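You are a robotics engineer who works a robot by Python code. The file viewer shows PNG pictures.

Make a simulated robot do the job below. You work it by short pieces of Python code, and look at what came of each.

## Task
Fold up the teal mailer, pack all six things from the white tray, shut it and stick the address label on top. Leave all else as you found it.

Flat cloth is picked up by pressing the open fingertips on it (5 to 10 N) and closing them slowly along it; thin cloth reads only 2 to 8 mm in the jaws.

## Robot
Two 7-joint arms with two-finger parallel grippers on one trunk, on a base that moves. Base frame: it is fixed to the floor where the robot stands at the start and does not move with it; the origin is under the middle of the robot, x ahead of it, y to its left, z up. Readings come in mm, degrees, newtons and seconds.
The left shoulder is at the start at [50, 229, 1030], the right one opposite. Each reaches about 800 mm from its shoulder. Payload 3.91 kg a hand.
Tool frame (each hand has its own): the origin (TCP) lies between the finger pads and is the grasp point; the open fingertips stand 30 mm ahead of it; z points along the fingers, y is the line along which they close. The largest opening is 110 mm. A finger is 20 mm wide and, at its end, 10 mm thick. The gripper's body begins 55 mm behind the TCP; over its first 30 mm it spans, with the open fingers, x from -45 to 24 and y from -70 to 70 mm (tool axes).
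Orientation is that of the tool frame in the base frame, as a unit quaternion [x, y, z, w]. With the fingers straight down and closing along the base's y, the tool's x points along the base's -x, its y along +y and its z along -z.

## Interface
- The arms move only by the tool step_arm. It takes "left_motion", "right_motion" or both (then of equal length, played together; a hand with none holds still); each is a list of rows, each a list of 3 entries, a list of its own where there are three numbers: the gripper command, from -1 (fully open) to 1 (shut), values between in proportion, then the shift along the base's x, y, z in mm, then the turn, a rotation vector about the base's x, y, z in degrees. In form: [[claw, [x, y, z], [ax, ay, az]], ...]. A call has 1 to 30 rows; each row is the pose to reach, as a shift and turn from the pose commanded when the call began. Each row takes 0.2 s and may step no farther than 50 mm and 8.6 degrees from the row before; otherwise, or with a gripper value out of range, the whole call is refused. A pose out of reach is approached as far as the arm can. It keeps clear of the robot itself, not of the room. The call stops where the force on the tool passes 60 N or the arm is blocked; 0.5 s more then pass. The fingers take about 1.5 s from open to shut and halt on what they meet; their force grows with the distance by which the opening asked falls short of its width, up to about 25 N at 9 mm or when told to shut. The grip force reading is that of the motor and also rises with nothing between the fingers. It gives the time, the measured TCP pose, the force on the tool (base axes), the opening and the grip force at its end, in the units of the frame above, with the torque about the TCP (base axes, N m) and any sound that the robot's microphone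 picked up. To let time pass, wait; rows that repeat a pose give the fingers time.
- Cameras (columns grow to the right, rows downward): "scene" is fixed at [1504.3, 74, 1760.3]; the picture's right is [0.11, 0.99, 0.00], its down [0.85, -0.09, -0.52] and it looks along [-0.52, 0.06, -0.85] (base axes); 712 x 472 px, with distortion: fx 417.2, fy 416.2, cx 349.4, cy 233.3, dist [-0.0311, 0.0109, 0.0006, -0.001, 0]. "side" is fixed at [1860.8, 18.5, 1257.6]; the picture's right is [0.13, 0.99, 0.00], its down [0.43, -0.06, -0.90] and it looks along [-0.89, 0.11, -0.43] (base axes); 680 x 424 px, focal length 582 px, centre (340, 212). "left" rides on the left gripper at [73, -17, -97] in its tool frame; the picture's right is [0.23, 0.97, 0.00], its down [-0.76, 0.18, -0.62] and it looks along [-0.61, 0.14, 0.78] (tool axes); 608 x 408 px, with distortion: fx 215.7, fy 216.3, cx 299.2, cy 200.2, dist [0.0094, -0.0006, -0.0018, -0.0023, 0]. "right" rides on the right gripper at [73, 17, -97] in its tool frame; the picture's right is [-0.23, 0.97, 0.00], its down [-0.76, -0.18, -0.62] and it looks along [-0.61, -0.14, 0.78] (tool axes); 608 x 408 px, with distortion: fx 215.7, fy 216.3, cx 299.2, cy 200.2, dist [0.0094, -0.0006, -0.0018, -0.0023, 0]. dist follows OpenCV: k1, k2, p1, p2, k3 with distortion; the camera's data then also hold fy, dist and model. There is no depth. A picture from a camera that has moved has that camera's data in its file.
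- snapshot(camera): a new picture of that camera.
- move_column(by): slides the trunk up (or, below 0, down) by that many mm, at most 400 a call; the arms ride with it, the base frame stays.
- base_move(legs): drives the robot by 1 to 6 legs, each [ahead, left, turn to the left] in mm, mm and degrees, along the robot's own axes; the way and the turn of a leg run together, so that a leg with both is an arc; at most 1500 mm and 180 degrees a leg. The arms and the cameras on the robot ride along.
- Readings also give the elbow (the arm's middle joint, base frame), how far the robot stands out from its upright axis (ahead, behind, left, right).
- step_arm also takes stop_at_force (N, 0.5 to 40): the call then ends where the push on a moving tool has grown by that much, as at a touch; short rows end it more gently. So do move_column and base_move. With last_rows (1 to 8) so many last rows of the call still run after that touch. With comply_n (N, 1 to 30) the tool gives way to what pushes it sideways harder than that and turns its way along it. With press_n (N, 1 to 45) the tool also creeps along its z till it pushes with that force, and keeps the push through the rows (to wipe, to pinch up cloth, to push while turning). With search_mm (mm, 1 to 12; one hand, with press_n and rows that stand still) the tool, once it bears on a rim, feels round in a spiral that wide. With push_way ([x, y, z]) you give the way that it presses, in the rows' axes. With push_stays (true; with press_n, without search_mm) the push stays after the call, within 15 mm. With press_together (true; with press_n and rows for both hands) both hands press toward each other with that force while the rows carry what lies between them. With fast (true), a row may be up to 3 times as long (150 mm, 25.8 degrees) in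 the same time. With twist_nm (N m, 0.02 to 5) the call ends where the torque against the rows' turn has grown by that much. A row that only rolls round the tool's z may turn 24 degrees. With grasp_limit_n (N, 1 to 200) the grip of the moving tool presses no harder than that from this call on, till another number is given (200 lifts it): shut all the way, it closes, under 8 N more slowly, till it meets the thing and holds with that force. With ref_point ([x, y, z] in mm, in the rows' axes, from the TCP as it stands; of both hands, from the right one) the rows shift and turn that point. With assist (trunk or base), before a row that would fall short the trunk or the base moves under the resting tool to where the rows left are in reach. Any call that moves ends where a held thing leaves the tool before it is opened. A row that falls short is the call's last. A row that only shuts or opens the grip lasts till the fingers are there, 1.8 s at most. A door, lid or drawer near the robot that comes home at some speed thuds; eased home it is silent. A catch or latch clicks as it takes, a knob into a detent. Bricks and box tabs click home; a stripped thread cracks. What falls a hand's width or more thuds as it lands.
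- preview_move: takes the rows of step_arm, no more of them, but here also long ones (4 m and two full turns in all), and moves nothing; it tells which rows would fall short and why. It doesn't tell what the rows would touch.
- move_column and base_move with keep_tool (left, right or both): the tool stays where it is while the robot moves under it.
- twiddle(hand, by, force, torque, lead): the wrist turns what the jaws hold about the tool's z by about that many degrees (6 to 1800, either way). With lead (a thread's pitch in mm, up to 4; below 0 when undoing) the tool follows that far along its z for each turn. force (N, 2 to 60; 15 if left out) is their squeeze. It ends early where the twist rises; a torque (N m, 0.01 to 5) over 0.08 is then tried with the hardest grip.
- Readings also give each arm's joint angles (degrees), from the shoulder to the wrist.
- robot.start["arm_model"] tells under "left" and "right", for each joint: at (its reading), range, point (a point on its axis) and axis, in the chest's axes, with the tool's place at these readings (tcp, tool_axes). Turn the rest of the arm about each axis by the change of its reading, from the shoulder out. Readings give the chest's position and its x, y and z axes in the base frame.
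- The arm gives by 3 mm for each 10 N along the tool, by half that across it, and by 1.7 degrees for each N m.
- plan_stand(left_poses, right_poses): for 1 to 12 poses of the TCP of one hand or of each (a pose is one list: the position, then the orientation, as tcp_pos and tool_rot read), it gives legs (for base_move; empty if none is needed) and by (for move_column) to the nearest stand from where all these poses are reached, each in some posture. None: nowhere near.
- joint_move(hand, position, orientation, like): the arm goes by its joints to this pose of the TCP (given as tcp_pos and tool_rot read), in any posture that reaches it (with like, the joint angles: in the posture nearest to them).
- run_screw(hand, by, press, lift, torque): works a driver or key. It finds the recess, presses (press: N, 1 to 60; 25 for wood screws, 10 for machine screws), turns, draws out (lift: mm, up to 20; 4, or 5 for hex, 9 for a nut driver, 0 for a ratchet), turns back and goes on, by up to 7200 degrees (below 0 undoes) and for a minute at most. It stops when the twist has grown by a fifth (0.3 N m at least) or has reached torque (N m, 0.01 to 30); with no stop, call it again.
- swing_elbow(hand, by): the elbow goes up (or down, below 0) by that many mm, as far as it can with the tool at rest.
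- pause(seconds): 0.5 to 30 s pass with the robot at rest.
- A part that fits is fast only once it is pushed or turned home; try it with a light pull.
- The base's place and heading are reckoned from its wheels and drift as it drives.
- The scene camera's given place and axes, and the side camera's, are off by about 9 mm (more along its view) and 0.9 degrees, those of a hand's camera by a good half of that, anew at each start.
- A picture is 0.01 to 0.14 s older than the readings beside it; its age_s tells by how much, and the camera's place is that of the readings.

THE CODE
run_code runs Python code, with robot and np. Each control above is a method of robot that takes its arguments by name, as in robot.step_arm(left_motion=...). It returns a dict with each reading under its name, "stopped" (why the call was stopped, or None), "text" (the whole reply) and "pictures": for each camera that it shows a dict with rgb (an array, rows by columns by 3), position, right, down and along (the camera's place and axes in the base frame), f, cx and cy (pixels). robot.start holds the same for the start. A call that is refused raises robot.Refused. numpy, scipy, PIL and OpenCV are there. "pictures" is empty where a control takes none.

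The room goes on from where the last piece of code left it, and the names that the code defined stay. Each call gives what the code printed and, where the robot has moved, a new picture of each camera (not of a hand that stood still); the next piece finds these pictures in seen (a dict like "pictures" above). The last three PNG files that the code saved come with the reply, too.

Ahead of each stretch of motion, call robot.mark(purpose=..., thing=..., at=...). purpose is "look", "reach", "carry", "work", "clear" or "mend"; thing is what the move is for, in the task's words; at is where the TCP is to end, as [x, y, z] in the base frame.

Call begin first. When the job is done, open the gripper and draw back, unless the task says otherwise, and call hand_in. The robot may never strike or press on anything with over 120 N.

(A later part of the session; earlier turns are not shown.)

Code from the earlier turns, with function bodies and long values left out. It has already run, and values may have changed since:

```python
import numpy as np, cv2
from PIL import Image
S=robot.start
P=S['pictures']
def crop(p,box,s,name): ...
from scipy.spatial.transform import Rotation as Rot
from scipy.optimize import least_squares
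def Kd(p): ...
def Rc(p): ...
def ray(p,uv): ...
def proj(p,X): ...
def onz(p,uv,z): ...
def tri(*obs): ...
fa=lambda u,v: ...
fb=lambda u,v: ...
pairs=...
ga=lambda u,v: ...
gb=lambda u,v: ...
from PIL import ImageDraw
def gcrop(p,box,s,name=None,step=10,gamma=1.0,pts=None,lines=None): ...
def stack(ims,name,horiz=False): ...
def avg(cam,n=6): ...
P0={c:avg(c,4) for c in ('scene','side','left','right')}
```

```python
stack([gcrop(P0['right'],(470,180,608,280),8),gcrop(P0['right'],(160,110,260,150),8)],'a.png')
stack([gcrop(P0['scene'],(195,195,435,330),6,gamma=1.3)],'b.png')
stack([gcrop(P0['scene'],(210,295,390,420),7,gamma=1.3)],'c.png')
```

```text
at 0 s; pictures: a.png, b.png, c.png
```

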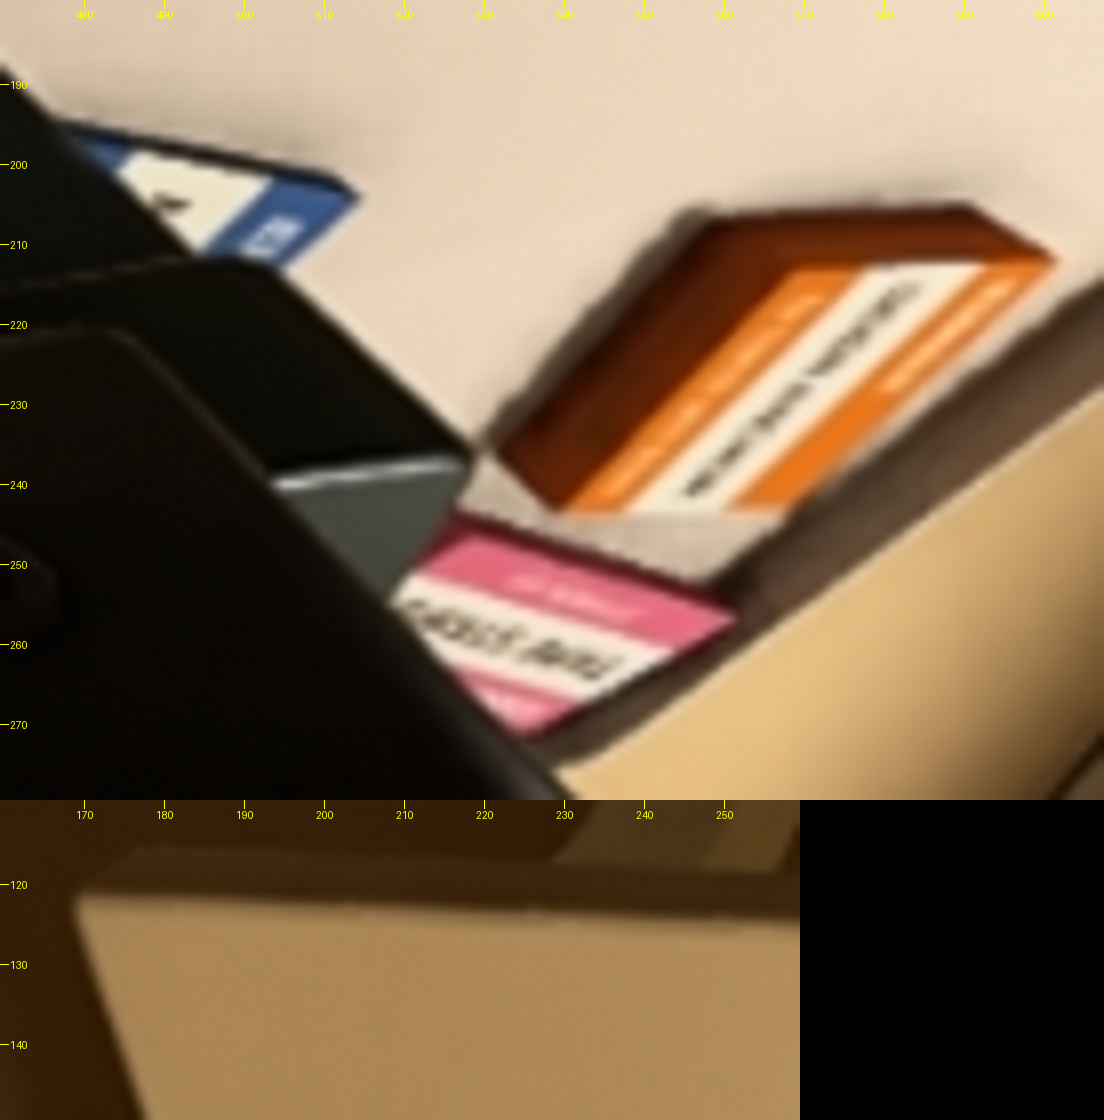

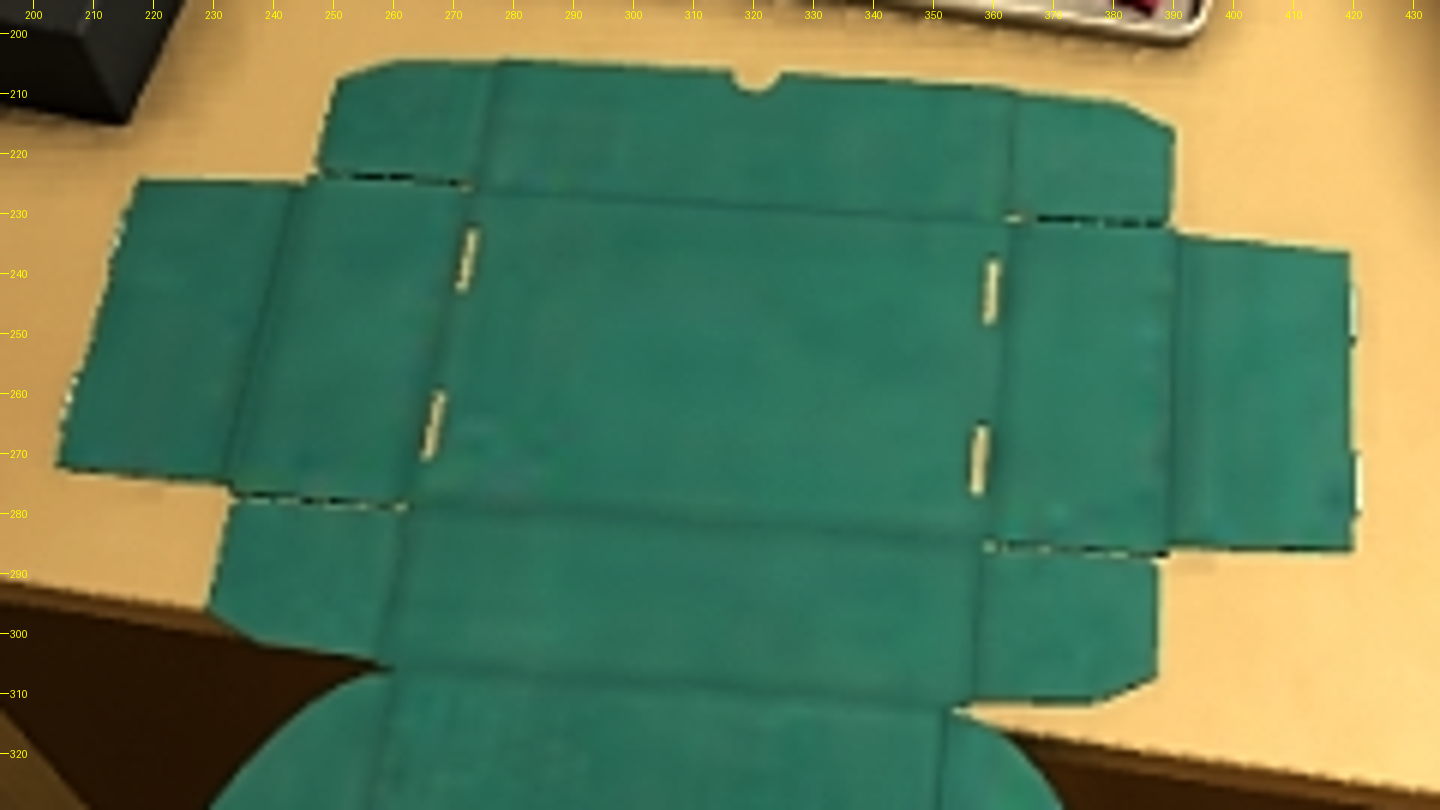

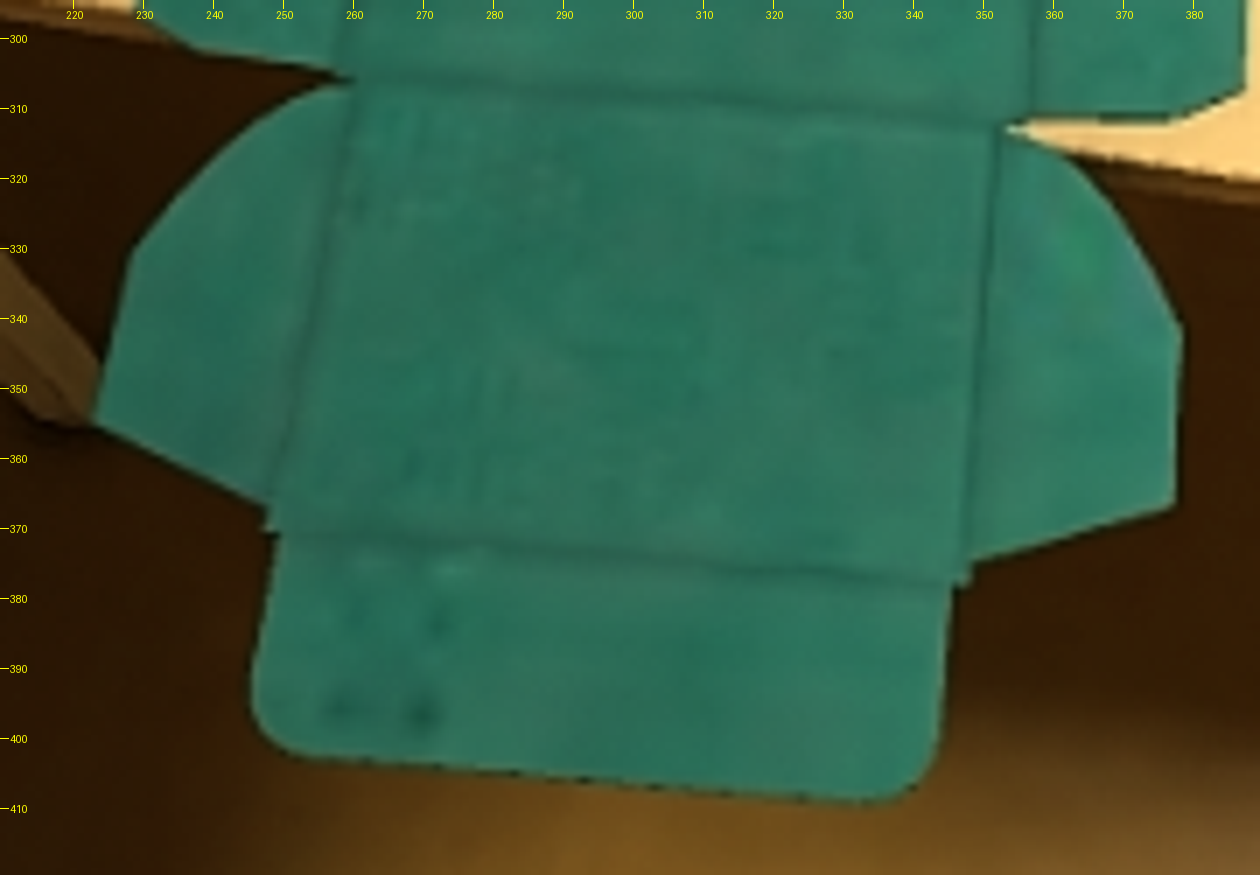

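```python
def cc(x0,y0,s,yo=0,xo=0): return lambda u,v:(x0+(u-xo)/s-.5,y0+(v-yo)/s-.5)
CAL={c:np.zeros(6) for c in ('scene','side','left','right')}
def fix(p,cam,c=None):
    c=CAL[cam] if c is None else c
    R=Rc(p); q=dict(p); 
    U,_,Vt=np.linalg.svd(R); R=U@Vt
    q['position']=np.array(p['position'])+R.T@c[:3]
    R2=Rot.from_rotvec(np.radians(c[3:])).as_matrix()@R
    q['right'],q['down'],q['along']=R2
    return q
OBS=[] # (name,cam,pic,uv,sigma)
KNOWN={}
PLANE=set()
def ob(name,cam,pic,uv,s=.4): OBS.append((name,cam,{k:v for k,v in pic.items() if k!='rgb'},np.array(uv,float),s))
sc=cc(245,110,8);sd=cc(220,112,8,800);lf=cc(125,125,6);rt=cc(470,180,8)
T={'b1':((644,248),(641,976),(574,447),(135,151)),'b2':((722,267),(760,986),(681,508),(274,177)),'b3':((543,440),(502,1098),(412,659),None),'b4':((622,463),(620,1105),(514,706),None),
'o1':((1032,306),(1170,984),(1046,696),(868,266)),'o2':((1087,308),(1249,987),(1113,714),(988,262)),'o3':((1023,459),(1167,1081),None,(619,513)),'o4':((1081,461),(1251,1083),None,(719,511)),
'p1':((403,123),(328,887),(126,127),None),'p2':((464,120),(409,886),(249,158),None)}
for n,v in T.items():
    for cam,f,uv in zip(('scene','side','left','right'),(sc,sd,lf,rt),v):
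        if uv: ob(n,cam,P0[cam],f(*uv))
ob('tableC','scene',P0['scene'],fa(184,37),.6);ob('tableC','side',P0['side'],fb(246,66),.8);ob('tableC','right',P0['right'],cc(160,110,8,800)(74,897))
for k,(a,b) in pairs.items():
    if k.startswith(('inner','slot','notch','dust','lid')):
        ob(k,'scene',P0['scene'],fa(*a),.5);ob(k,'side',P0['side'],fb(*b),.5)
        if k.startswith(('inner','slot','notch')): PLANE.add(k)
def TP(r,h,v): return np.array(r[h+'_tcp_pos'])+Rot.from_quat(r[h+'_tool_rot']).apply(v)
s1=cc(200,25,7);s2=cc(150,10,6,420)
for n,h,y,a,b in [('t1','right',-60,(103,324),(85,713)),('t2','right',60,(381,308),(390,706)),('t3','left',-60,(895,299),(937,689)),('t4','left',60,(1178,279),(1237,683))]:
    KNOWN[n]=(TP(S,h,[-8,y,30]),1.5); ob(n,'scene',P0['scene'],s1(*a),.6); ob(n,'side',P0['side'],s2(*b),.6)
h23=cc(0,0,2.3)
for h,L in {'left':[((10,-55),(473,320)),((-10,-55),(475,385)),((10,55),(882,410)),((-10,55),(855,460))],'right':[((10,-55),(487,398)),((-10,-55),(516,447)),((10,55),(883,313)),((-10,55),(883,370))]}.items():
    for (x,y),uv in L:
        print(h,x,y,proj(P0[h],TP(S,h,[x,y,30])),np.array(h23(*uv)))
        n=f'f{h}{x}{y}';KNOWN[n]=(TP(S,h,[x,y,30]),1.0);ob(n,h,P0[h],h23(*uv),.8)
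ZP=[None]
def BA(verbose=True):
    cams=list(CAL);names=sorted({o[0] for o in OBS})
    X0=[]
    for n in names:
        if n in KNOWN: X0.append(KNOWN[n][0])
        else: X0.append(tri(*[(fix(o[2],o[1]),o[3]) for o in OBS if o[0]==n])[0])
    idx={n:i for i,n in enumerate(names)}
    groups={}
    for o in OBS: groups.setdefault((o[1],tuple(np.round(o[2]['position'],1)),tuple(o[2]['along'])),[]).append(o)
    def res(x,show=False):
        C={c:x[6*i:6*i+6] for i,c in enumerate(cams)};z=x[24];X=x[25:].reshape(-1,3);r=[]
        for c in cams:
            k=1 if c in('scene','side') else .55
            r+=list(C[c]/(k*np.array([5,5,9,.6,.6,.6])))
        for g in groups.values():
            q=fix(g[0][2],g[0][1],C[g[0][1]]);uv=proj(q,X[[idx[o[0]] for o in g]])
            for o,u in zip(g,uv):
                e=(u-o[3])/o[4];r+=list(e)
                if show and np.abs(e).max()>2.5: print('  out',o[0],o[1],u-o[3])
        for n,(Xk,s) in KNOWN.items():
            if n in idx: r+=list((X[idx[n]]-Xk)/s)
        for n in PLANE: r.append((X[idx[n],2]-z)/.7)
        if ZP[0] is not None: r.append((z-ZP[0])/.4)
        return np.array(r)
    x0=np.r_[np.concatenate([CAL[c] for c in cams]),830,np.ravel(X0)]
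    s=least_squares(res,x0,loss='soft_l1',f_scale=1.5)
    for i,c in enumerate(cams): CAL[c]=s.x[6*i:6*i+6]
    if verbose:
        res(s.x,True);print('rms',np.sqrt(np.mean(s.fun**2)),'zplane',s.x[24])
        for c in cams: print(c,np.round(CAL[c],2).tolist())
    return dict(zip(names,s.x[25:].reshape(-1,3))),s.x[24]
PT,zb=BA()
for k,v in PT.items(): print(k,v)
```

```text
left 10 -55 [[211.4 137.2]] [205.2 138.6]
left -10 -55 [[212.  165.9]] [206.  166.9]
left 10 55 [[379.9 173.9]] [383.  177.8]
left -10 55 [[367.4 196.8]] [371.2 199.5]
right 10 -55 [[219.1 175.8]] [211.2 172.5]
right -10 -55 [[231.3 198.2]] [223.8 193.8]
right 10 55 [[383.1 141.6]] [383.4 135.6]
right -10 55 [[382.8 169.1]] [383.4 160.4]
  out b1 side [ 1.1 -0.1]
rms 0.4349932985637976 zplane 825.7068809282376
scene [1.62, 0.19, -8.84, -0.52, 0.28, -0.12]
side [-0.45, -0.92, 2.03, 0.36, -0.3, 0.07]
left [0.36, -2.24, 6.27, -0.02, 0.01, 0.04]
right [2.33, 2.66, 6.41, -0.05, -0.06, -0.07]
b1 [585.1  97.2 833.4]
b2 [599.2 126.1 833.5]
b3 [679.   51.4 832.9]
b4 [692.9  81.  834. ]
dustL [1278.8  157.8  825.9]
dustR [1213.1 -185.8  825. ]
fleft-10-55 [432.3 129.6 980.8]
fleft-1055 [432.4 240.9 980.9]
fleft10-55 [413.  129.8 981.2]
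fleft1055 [413.5 240.5 981.3]
fright-10-55 [ 396.9 -211.8  972.7]
fright-1055 [ 395.9 -100.9  972.3]
fright10-55 [ 378.1 -211.8  973.3]
fright1055 [ 378.1 -101.3  973.1]
innerL_far [1097.2  290.8  825.7]
innerL_near [955.3 317.9 825.8]
innerR_far [ 997.8 -242.9  825.8]
innerR_near [ 855.9 -217.6  825.6]
lidL [1295.1   91.   825. ]
lidR [1254.2 -128.9  826. ]
notch [838.5  63.4 825.7]
o1 [640.8 237.6 842.8]
o2 [644.4 259.1 842.9]
o3 [714.  225.1 842.2]
o4 [718.1 246.3 842.2]
p1 [512.6   7.4 840.2]
p2 [514.1  31.4 840.2]
slotL1 [957.  158.3 825.7]
slotL2 [1038.1  143.3  825.6]
slotR1 [914.4 -69.7 825.8]
slotR2 [995.7 -85.4 825.7]
t1 [ 395.3 -215.6  972.4]
t2 [395.9 -95.9 972. ]
t3 [430.6 124.4 980.8]
t4 [431.  245.6 980.7]
tableC [ 372.9 -320.6  818.9]
at 0 s; pictures: none, as the robot has not moved
```

```python
def frame(c,yaw):
    return dict(c=np.array(c,float),R=Rot.from_euler('z',yaw,degrees=True).as_matrix(),yaw=yaw)
cen=np.mean([PT[k] for k in('slotL1','slotL2','slotR1','slotR2')],0)
dy=(PT['innerL_far']+PT['innerL_near']-PT['innerR_far']-PT['innerR_near']);yaw=np.degrees(np.arctan2(-dy[0],dy[1]))
print(cen,yaw)
B=frame([cen[0],cen[1],823],yaw)
def W(v,F=None): F=F or B; return F['c']+np.asarray(v,float)@F['R'].T
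def Bx(p,F=None): F=F or B; return (np.asarray(p,float)-F['c'])@F['R']
def rect(p,cam,z,xr,yr,s=2,F=None,name=None,gamma=1.,grid=20):
    # picture as the robot sees it: up=+X, right=-Y
    q=fix(p,cam)
    xs=np.arange(xr[1],xr[0],-1/s);ys=np.arange(yr[1],yr[0],-1/s)
    XX,YY=np.meshgrid(xs,ys,indexing='ij')
    pts=W(np.c_[XX.ravel(),YY.ravel(),np.full(XX.size,z)],F)
    Y=(pts-q['position'])@Rc(q).T;K,d=Kd(q)
    zz=np.maximum(Y[:,2],1e-3);x=Y[:,0]/zz;y=Y[:,1]/zz;r2=np.minimum(x*x+y*y,4.5);k=1+d[0]*r2+d[1]*r2*r2
    u=K[0,0]*(x*k+2*d[2]*x*y+d[3]*(r2+2*x*x))+K[0,2];v=K[1,1]*(y*k+d[2]*(r2+2*y*y)+2*d[3]*x*y)+K[1,2]
    im=cv2.remap(p['rgb'],u.reshape(XX.shape).astype(np.float32),v.reshape(XX.shape).astype(np.float32),cv2.INTER_CUBIC)
    if gamma!=1: im=(255*(im/255.)**gamma).astype(np.uint8)
    im=Image.fromarray(im);dr=ImageDraw.Draw(im)
    for X in range(int(np.ceil(xr[0]/grid))*grid,int(xr[1]),grid):
        yy=(xr[1]-X)*s;dr.line([0,yy,8,yy],fill=(255,255,0));dr.text((10,yy-5),str(X),fill=(255,255,0))
        for Yv in range(int(np.ceil(yr[0]/grid))*grid,int(yr[1]),grid):
            xx=(yr[1]-Yv)*s;dr.point([(xx,yy),(xx+1,yy),(xx-1,yy),(xx,yy+1),(xx,yy-1)],fill=(255,0,0))
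    for Yv in range(int(np.ceil(yr[0]/grid))*grid,int(yr[1]),grid):
        xx=(yr[1]-Yv)*s;dr.line([xx,0,xx,8],fill=(255,255,0));dr.text((xx-8,10),str(Yv),fill=(255,255,0))
    if name: im.save(name)
    return im
rect(P0['scene'],'scene',2.7,(-170,390),(-300,300),2.3,name='a.png')
rect(P0['scene'],'scene',0,(-640,400),(-560,760),1.1,name='b.png',grid=50)
```

```text
[976.3  36.6 825.7] -10.536831328047962
at 0 s; pictures: a.png, b.png
```

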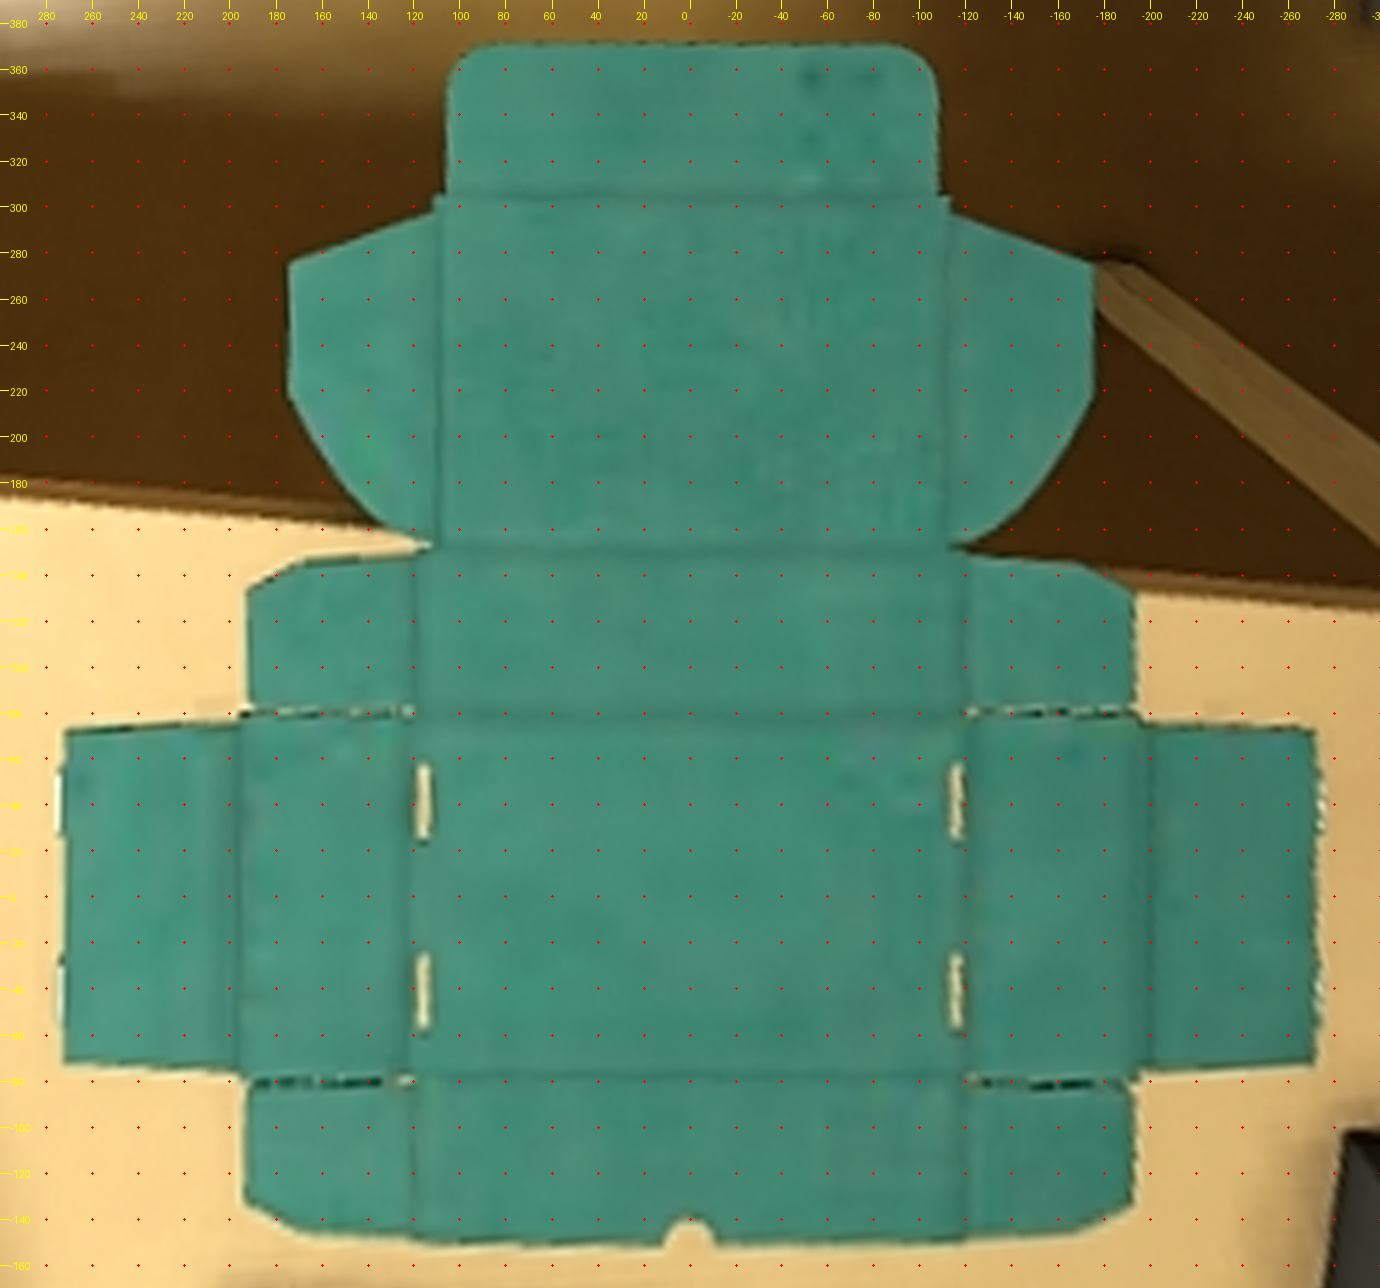

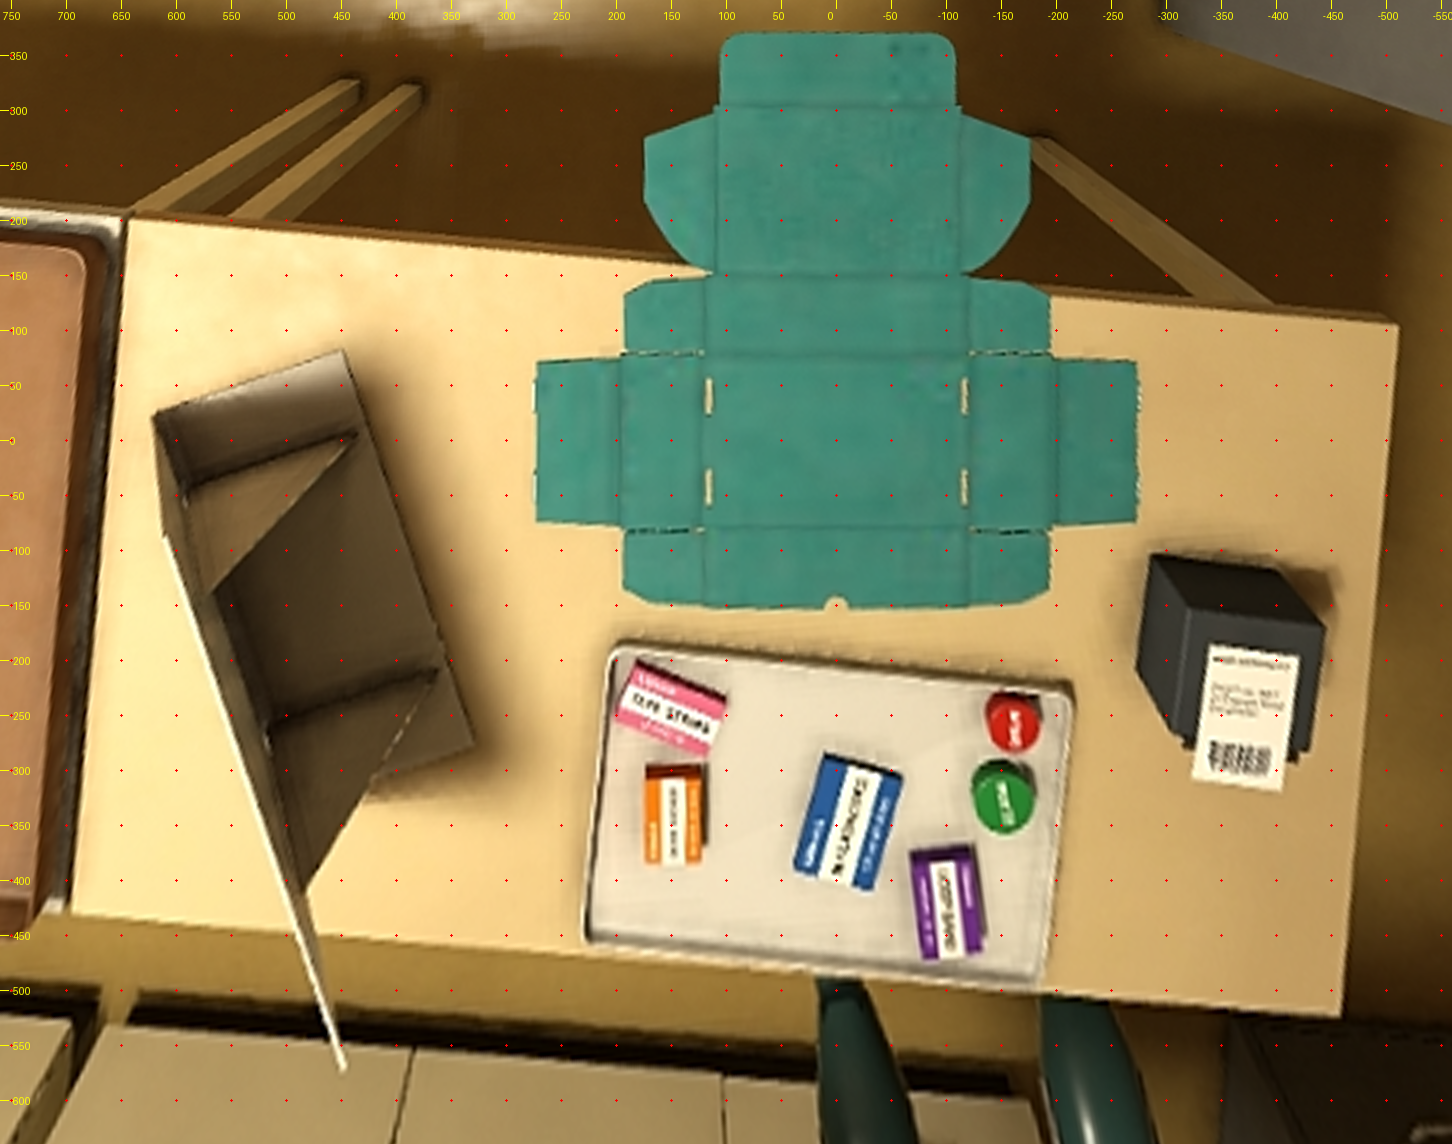

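```python
def tri2(a,b,Pp=None):
    Pp=Pp or P0
    return tri((fix(Pp['scene'],'scene'),a),(fix(Pp['side'],'side'),b))
for k,(a,b) in {'rib':((750,142),(708,240)),'screwR':((648,187),(587,352)),'screwL':((880,171),(846,345)),'plate':((765,203),(720,372)),'ring':((763,176),(716,338))}.items():
    print(k,*tri2(ga(*a),gb(*b)))
gc=cc(430,20,4.5)
for k,(a,b) in {'top_near':((471,112),gc(265,84)),'top_far':((547.5,240),gc(886,289)),'bot_far':((558,278),gc(1063,945)),'base_far':((493.5,294),gc(622,1016)),'base_near':((438,178),gc(123,630))}.items():
    X,e=tri2(a,b);print(k,X,Bx(X),e)
for k,(a,b) in pairs.items():
    if k.startswith(('label','blk','green','red','blue','purple','orange','pink')):
        X,e=tri2(fa(*a),fb(*b));print(k,X,Bx(X),e)
stack([gcrop(P0['scene'],(155,145,240,222),9,gamma=.6),gcrop(P0['side'],(65,112,175,190),8,gamma=.6)],'a.png')
stack([gcrop(P0['side'],(190,0,330,130),7,gamma=.6)],'b.png')
```

```text
rib [ 97.5   0.7 884.7] [0.0, 0.0]
screwR [ -40.7 -114.4  757.9] [0.4, 0.4]
screwL [-40.2 119.1 757.1] [0.2, 0.2]
plate [-26.5   1.9 739.6] [1.3, 1.3]
ring [-24.2   1.9 771.4] [0.5, 0.5]
top_near [ 760.6  450.6 1067.4] [-287.7  367.5  244.4] [1.0, 1.0]
top_far [1134.1  504.4 1068.6] [ 69.6 488.7 245.6] [0.2, 0.2]
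bot_far [1115.4  639.   827.7] [ 26.6 617.7   4.7] [0.1, 0.1]
base_far [1136.6  465.8  823.1] [ 79.2 451.3   0.1] [1.0, 1.0]
base_near [761.1 411.5 822.2] [-280.1  329.2   -0.8] [1.2, 1.2]
label_fr [ 772.7 -306.3  899.2] [-137.4 -374.4   76.2] [0.3, 0.3]
label_fl [ 794.2 -234.1  898.6] [-129.5 -299.4   75.6] [0.1, 0.1]
label_nr [ 660.4 -276.3  896. ] [-253.3 -365.4   73. ] [2.9, 2.9]
label_nl [ 682.5 -202.2  896.2] [-245.2 -288.5   73.2] [0.1, 0.1]
blk_fr [ 785.9 -334.7  894.4] [-119.3 -399.9   71.4] [0.8, 0.8]
blk_fl [ 827.6 -222.6  897.2] [ -98.7 -282.1   74.2] [1.1, 1.1]
blk_flb [ 823.6 -225.1  826.4] [-102.2 -285.2    3.4] [0.7, 0.7]
green [644.6 -50.8 844.8] [-310.1 -146.6   21.8] [0.5, 0.5]
red [708.4 -71.3 844.1] [-243.6 -155.1   21.1] [0.2, 0.2]
blue [638.   88.8 832. ] [-342.1  -10.6    9. ] [0.6, 0.6]
purple [557.7  17.1 841.1] [-408.   -95.8   18.1] [0.2, 0.2]
orange [680.  242.8 842. ] [-329.   148.5   19. ] [0.2, 0.2]
pink [771.6 228.7 838.4] [-236.3  151.4   15.4] [0.3, 0.3]
at 0 s; pictures: a.png, b.png
```

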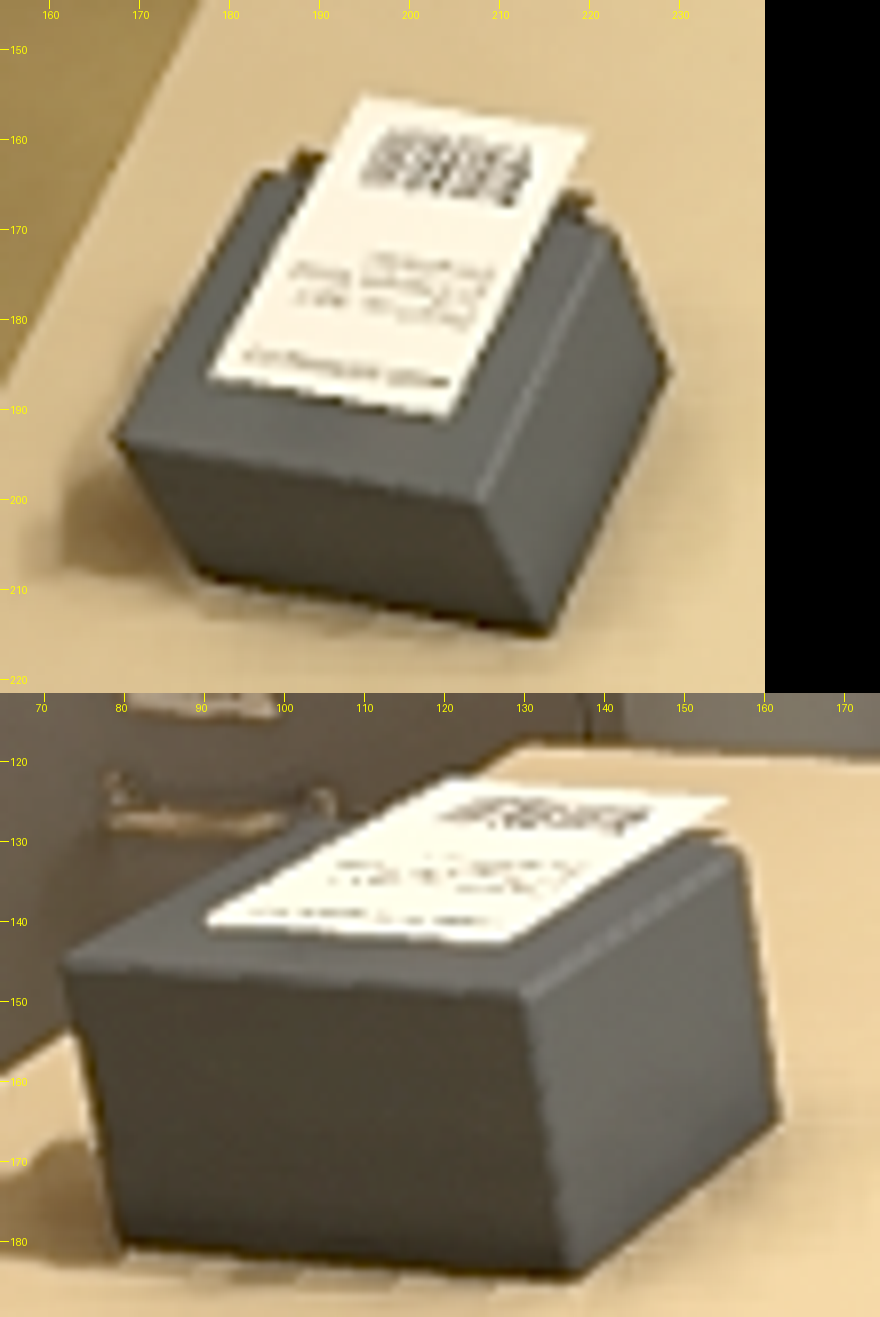

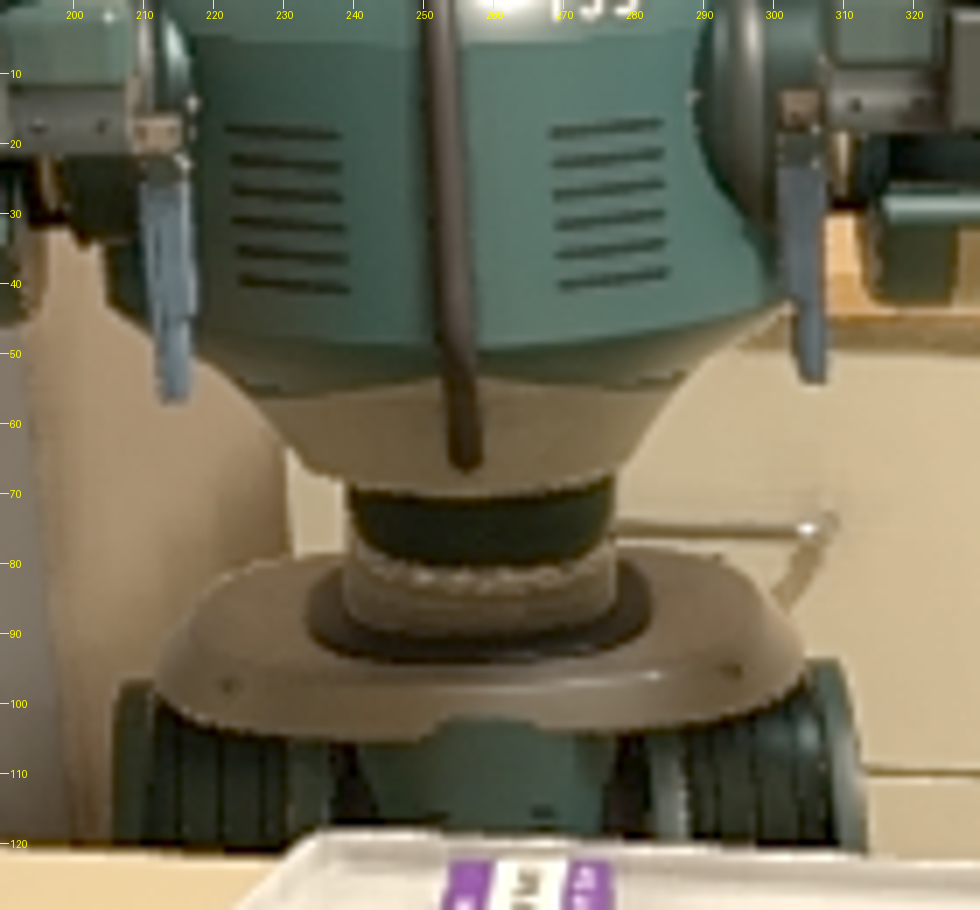

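```python
AM=S['arm_model']
def rodr(a,t):
    a=np.asarray(a,float);a=a/np.linalg.norm(a);K=np.array([[0,-a[2],a[1]],[a[2],0,-a[0]],[-a[1],a[0],0]])
    return np.eye(3)+np.sin(t)*K+(1-np.cos(t))*K@K
def fk(h,q):
    m=AM[h];R=np.eye(3);t=np.zeros(3);pts=[];axs=[]
    for i in range(7):
        p=np.array(m['point'][i]);a=np.array(m['axis'][i])
        pts.append(R@p+t);axs.append(R@a)
        Ri=rodr(a,np.radians(q[i]-m['at'][i]));ti=p-Ri@p
        t=R@ti+t;R=R@Ri
    return R@np.array(m['tcp'])+t,R@np.array(m['tool_axes']).T,np.array(pts),np.array(axs)
def ik(h,p,Rt,q0,it=80,elb=None):
    lo,hi=np.array(AM[h]['range']).T;q=np.clip(np.array(q0,float),lo,hi)
    for _ in range(it):
        x,R,pts,axs=fk(h,q)
        e=np.r_[p-x,200*Rot.from_matrix(Rt@R.T).as_rotvec()]
        if np.linalg.norm(e)<.2: break
        J=np.vstack([np.cross(axs,x-pts).T,200*axs.T])
        act=np.ones(7)
        for _2 in range(2):
            Ja=J*act;dq=np.degrees(Ja.T@np.linalg.solve(Ja@Ja.T+100*np.eye(6),e))
            act=act*~(((q<=lo)&(dq<0))|((q>=hi)&(dq>0)))
        dq*=min(1,15/max(1e-9,np.abs(dq).max()));q=np.clip(q+dq,lo,hi)
    return q,np.linalg.norm(e),pts
def ori(z,x):
    z=np.array(z,float);z/=np.linalg.norm(z);x=np.array(x,float);x-=z*(x@z);x/=np.linalg.norm(x)
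    return np.c_[x,np.cross(z,x),z]
def tl(f,l=0): # fingers down, leaning f deg forward (+X) and l deg to +Y
    return np.array([np.tan(np.radians(f)),np.tan(np.radians(l)),-1.])
chest=np.array([-580,0,1120-823.])
for h,sg in(('left',1),('right',-1)):
  for nm,x in(('cam back',[-1,0,0]),('cam out',[0,sg,0]),('cam fwd',[1,0,0]),('cam in',[0,-sg,0])):
    for p,f in(([-100,0,30],0),([0,sg*60,30],0),([0,sg*220,30],0),([60,sg*120,80],15),([110,sg*150,30],15)):
        best=None
        for j7 in(-120,-40,40,120):
            q0=np.array([70,20,-60,50,-60,70,j7]);q,e,pts=ik(h,np.array(p)-chest,ori(tl(f),x),q0)
            if best is None or e<best[1]-.3: best=(q,e,pts)
        print(h,nm,p,f,best[0].round(),round(best[1],1),(best[2][3]+chest).round())
```

```text
left cam back [-100, 0, 30] 0 [  82.   12.  -93.   80.  -97.   84. -111.] 0.2 [-225.  271.  254.]
left cam back [0, 60, 30] 0 [  82.    9.  -91.   54.  -95.   84. -135.] 0.1 [-224.  258.  255.]
left cam back [0, 220, 30] 0 [  80.   31.  -87.   65.  -97.   85. -146.] 0.0 [-258.  372.  251.]
left cam back [60, 120, 80] 15 [  87.   17.  -91.   58. -102.   76. -137.] 0.2 [-228.  302.  280.]
left cam back [110, 150, 30] 15 [  82.    6.  -91.   28.  -98.   69. -157.] 0.1 [-223.  242.  254.]
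left cam out [-100, 0, 30] 0 [  75.   11.  -83.   80. -105.   91.  158.] 0.0 [-232.  270.  220.]
left cam out [0, 60, 30] 0 [ 82.   9. -90.  54. -96.  84. 135.] 0.0 [-224.  258.  253.]
left cam out [0, 220, 30] 0 [ 82.  31. -91.  65. -94.  83. 124.] 0.0 [-257.  372.  260.]
left cam out [60, 120, 80] 15 [  86.   17.  -88.   58. -104.   77.  132.] 0.0 [-229.  301.  274.]
left cam out [110, 150, 30] 15 [ 82.   6. -91.  28. -98.  69. 113.] 0.2 [-223.  243.  254.]
left cam fwd [-100, 0, 30] 0 [  78.   12.  -87.   80. -102.   89.   68.] 0.1 [-229.  271.  232.]
left cam fwd [0, 60, 30] 0 [ 83.   9. -92.  54. -94.  83.  45.] 0.1 [-223.  258.  258.]
left cam fwd [0, 220, 30] 0 [ 83.  31. -93.  65. -93.  82.  34.] 0.2 [-256.  372.  263.]
left cam fwd [60, 120, 80] 15 [  86.   17.  -90.   58. -102.   76.   42.] 0.1 [-229.  302.  278.]
left cam fwd [110, 150, 30] 15 [ 82.   6. -92.  28. -97.  68.  23.] 0.0 [-222.  242.  255.]
left cam in [-100, 0, 30] 0 [ 85.  11. -97.  80. -94.  81. -21.] 0.0 [-224.  270.  266.]
left cam in [0, 60, 30] 0 [ 84.   9. -96.  54. -91.  81. -45.] 0.1 [-222.  258.  265.]
left cam in [0, 220, 30] 0 [ 83.  31. -92.  65. -93.  82. -56.] 0.1 [-256.  372.  263.]
left cam in [60, 120, 80] 15 [ 88.  17. -94.  58. -99.  74. -47.] 0.0 [-228.  301.  287.]
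left cam in [110, 150, 30] 15 [ 83.   6. -93.  28. -96.  68. -67.] 0.1 [-222.  242.  256.]
right cam back [-100, 0, 30] 0 [  82.   12.  -93.   80.  -97.   84. -111.] 0.2 [-225. -271.  254.]
right cam back [0, -60, 30] 0 [  82.    9.  -91.   54.  -95.   84. -135.] 0.1 [-224. -258.  255.]
right cam back [0, -220, 30] 0 [  80.   31.  -87.   65.  -97.   85. -146.] 0.0 [-258. -372.  251.]
right cam back [60, -120, 80] 15 [  87.   17.  -91.   58. -102.   76. -137.] 0.2 [-228. -302.  280.]
right cam back [110, -150, 30] 15 [  82.    6.  -91.   28.  -98.   69. -157.] 0.1 [-223. -242.  254.]
right cam out [-100, 0, 30] 0 [  75.   11.  -83.   80. -105.   91.  158.] 0.0 [-232. -270.  220.]
right cam out [0, -60, 30] 0 [ 82.   9. -90.  54. -95.  84. 135.] 0.0 [-224. -258.  253.]
right cam out [0, -220, 30] 0 [ 83.  31. -91.  65. -94.  82. 124.] 0.0 [-257. -372.  261.]
right cam out [60, -120, 80] 15 [  86.   17.  -88.   58. -104.   77.  132.] 0.0 [-229. -302.  274.]
right cam out [110, -150, 30] 15 [ 82.   6. -91.  28. -98.  68. 114.] 0.2 [-223. -243.  254.]
right cam fwd [-100, 0, 30] 0 [  78.   12.  -87.   80. -102.   88.   68.] 0.1 [-229. -271.  232.]
right cam fwd [0, -60, 30] 0 [ 83.   9. -92.  54. -94.  83.  45.] 0.1 [-223. -258.  258.]
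right cam fwd [0, -220, 30] 0 [ 83.  31. -93.  65. -93.  82.  34.] 0.2 [-256. -372.  263.]
right cam fwd [60, -120, 80] 15 [  86.   17.  -90.   58. -102.   76.   42.] 0.1 [-229. -302.  279.]
right cam fwd [110, -150, 30] 15 [ 82.   6. -92.  28. -97.  68.  23.] 0.0 [-222. -242.  255.]
right cam in [-100, 0, 30] 0 [ 85.  11. -97.  80. -94.  81. -21.] 0.2 [-224. -270.  266.]
right cam in [0, -60, 30] 0 [ 84.   9. -96.  54. -91.  81. -45.] 0.1 [-222. -258.  265.]
right cam in [0, -220, 30] 0 [ 83.  31. -92.  65. -93.  82. -56.] 0.1 [-256. -372.  263.]
right cam in [60, -120, 80] 15 [ 88.  17. -94.  58. -99.  74. -47.] 0.0 [-228. -301.  287.]
right cam in [110, -150, 30] 15 [ 83.   6. -93.  28. -96.  68. -67.] 0.1 [-222. -242.  256.]
at 0 s; pictures: none, as the robot has not moved
```

```python
cur=dict(S);LOG=[]
GR={'left':-1.,'right':-1.}
def upd(r,show=True):
    global cur
    for k,v in r.items():
        if k not in('pictures',): cur[k]=v
    LOG.append(r)
    if show: rep(r)
    return r
def pose(h,r=None):
    r=r or cur
    return np.array(r[h+'_tcp_pos'],float),Rot.from_quat(r[h+'_tool_rot']).as_matrix()
def rep(r):
    print('t',r.get('time'),'stopped:',r.get('stopped'))
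    for h in('left','right'):
        p,R=pose(h);Rb=B['R'].T@R
        print(' ',h,'box',Bx(p),'z',np.round(Rb[:,2],2).tolist(),'x',np.round(Rb[:,0],2).tolist(),'F',np.array(cur[h+'_force'])@B['R'],'w',cur[h+'_grip_width'],'gf',cur[h+'_gripper_force'],'elb',Bx(cur[h+'_elbow']).round(),'q',np.round(cur[h+'_joint angles']).astype(int).tolist())
    known=('time','left_tcp','left_tool','left_force:','left_wrist','left_grip','left_joint','left_elbow','right_tcp','right_tool','right_force:','right_wrist','right_grip','right_joint','right_elbow','stands out','chest axes','trunk travel','robot x')
    for l in r['text'].split('\n'):
        if not l.startswith(known): print('  >',l)
robot.mark(purpose='reach',thing='teal mailer',at=[423,185,1141])
r=upd(robot.move_column(by=130))
```

```text
t 2.1 stopped: None
  left box [-570.8   44.8  314.4] z [0.0, 0.0, -1.0] x [-0.98, -0.18, 0.0] F [-0.5 -0.2 -0.4] w 109.8 gf 0.0 elb [-745.  251.  373.] q [97, 42, -68, 103, -78, 115, -115]
  right box [-544.6 -298.1  307.7] z [0.0, 0.0, -1.0] x [-0.98, -0.18, -0.0] F [0.7 1.  0.3] w 109.9 gf 0.1 elb [-585. -567.  363.] q [95, 40, -64, 111, -75, 115, -105]
  > chest position: [-0.1, 1.0, 1159.7]
at 2 s; pictures: scene, right, left, side
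```

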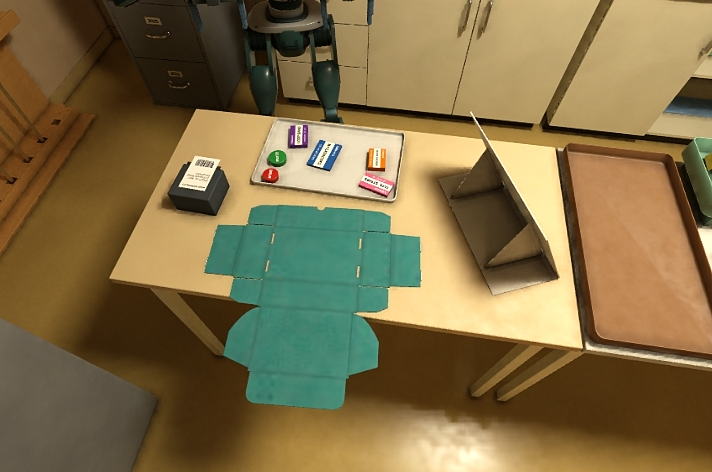

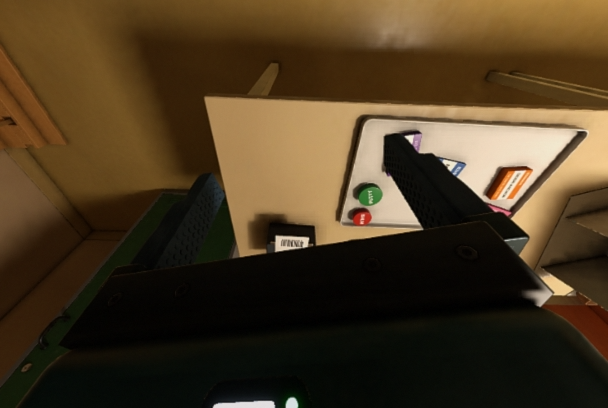

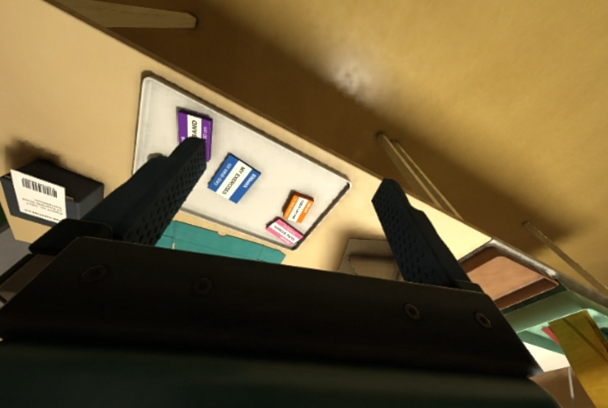

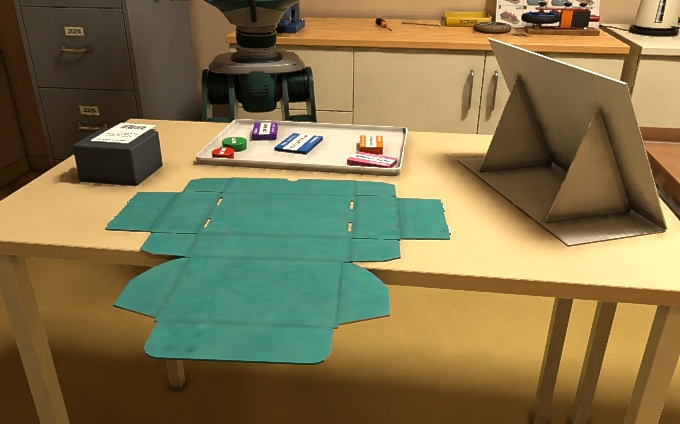

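```python
P1={c:avg(c,3) for c in ('scene','side','left','right')}
def quat(Rb): return Rot.from_matrix(B['R']@Rb).as_quat().round(4).tolist()
RB=ori([0,0,-1],[-1,0,0])
for X in (-150,-100,-60,-30,0,30,60):
    r=robot.plan_stand(left_poses=[W([X,100,60]).tolist()+quat(RB)],right_poses=[W([X,-100,60]).tolist()+quat(RB)])
    d=None
    if r['legs']: d=443.6-np.array(r['legs'][0][:2])@[.966,-.26]
    print(X,r['legs'],r['by'],d)
gcrop(P1['left'],(0,90,330,275),4.5,'a.png')
gcrop(P1['right'],(250,105,608,262),4.2,'b.png')
stack([gcrop(P1['scene'],(220,0,380,130),5,gamma=.6),gcrop(P1['side'],(180,0,340,130),5,gamma=.6)],'c.png',True)
```

```text
-150 [[375.0, 225.0, 0.0], [0.0, 0.0, -15.0]] 0.0 139.85000000000002
-100 [[375.0, 225.0, 0.0], [0.0, 0.0, -15.0]] -100.0 139.85000000000002
-60 [[375.0, 225.0, 0.0], [0.0, 0.0, -15.0]] -100.0 139.85000000000002
-30 [[375.0, 225.0, 0.0], [0.0, 0.0, -15.0]] -100.0 139.85000000000002
0 None None None
30 None None None
60 None None None
at 2 s; pictures: scene, side, a.png, b.png, c.png
```

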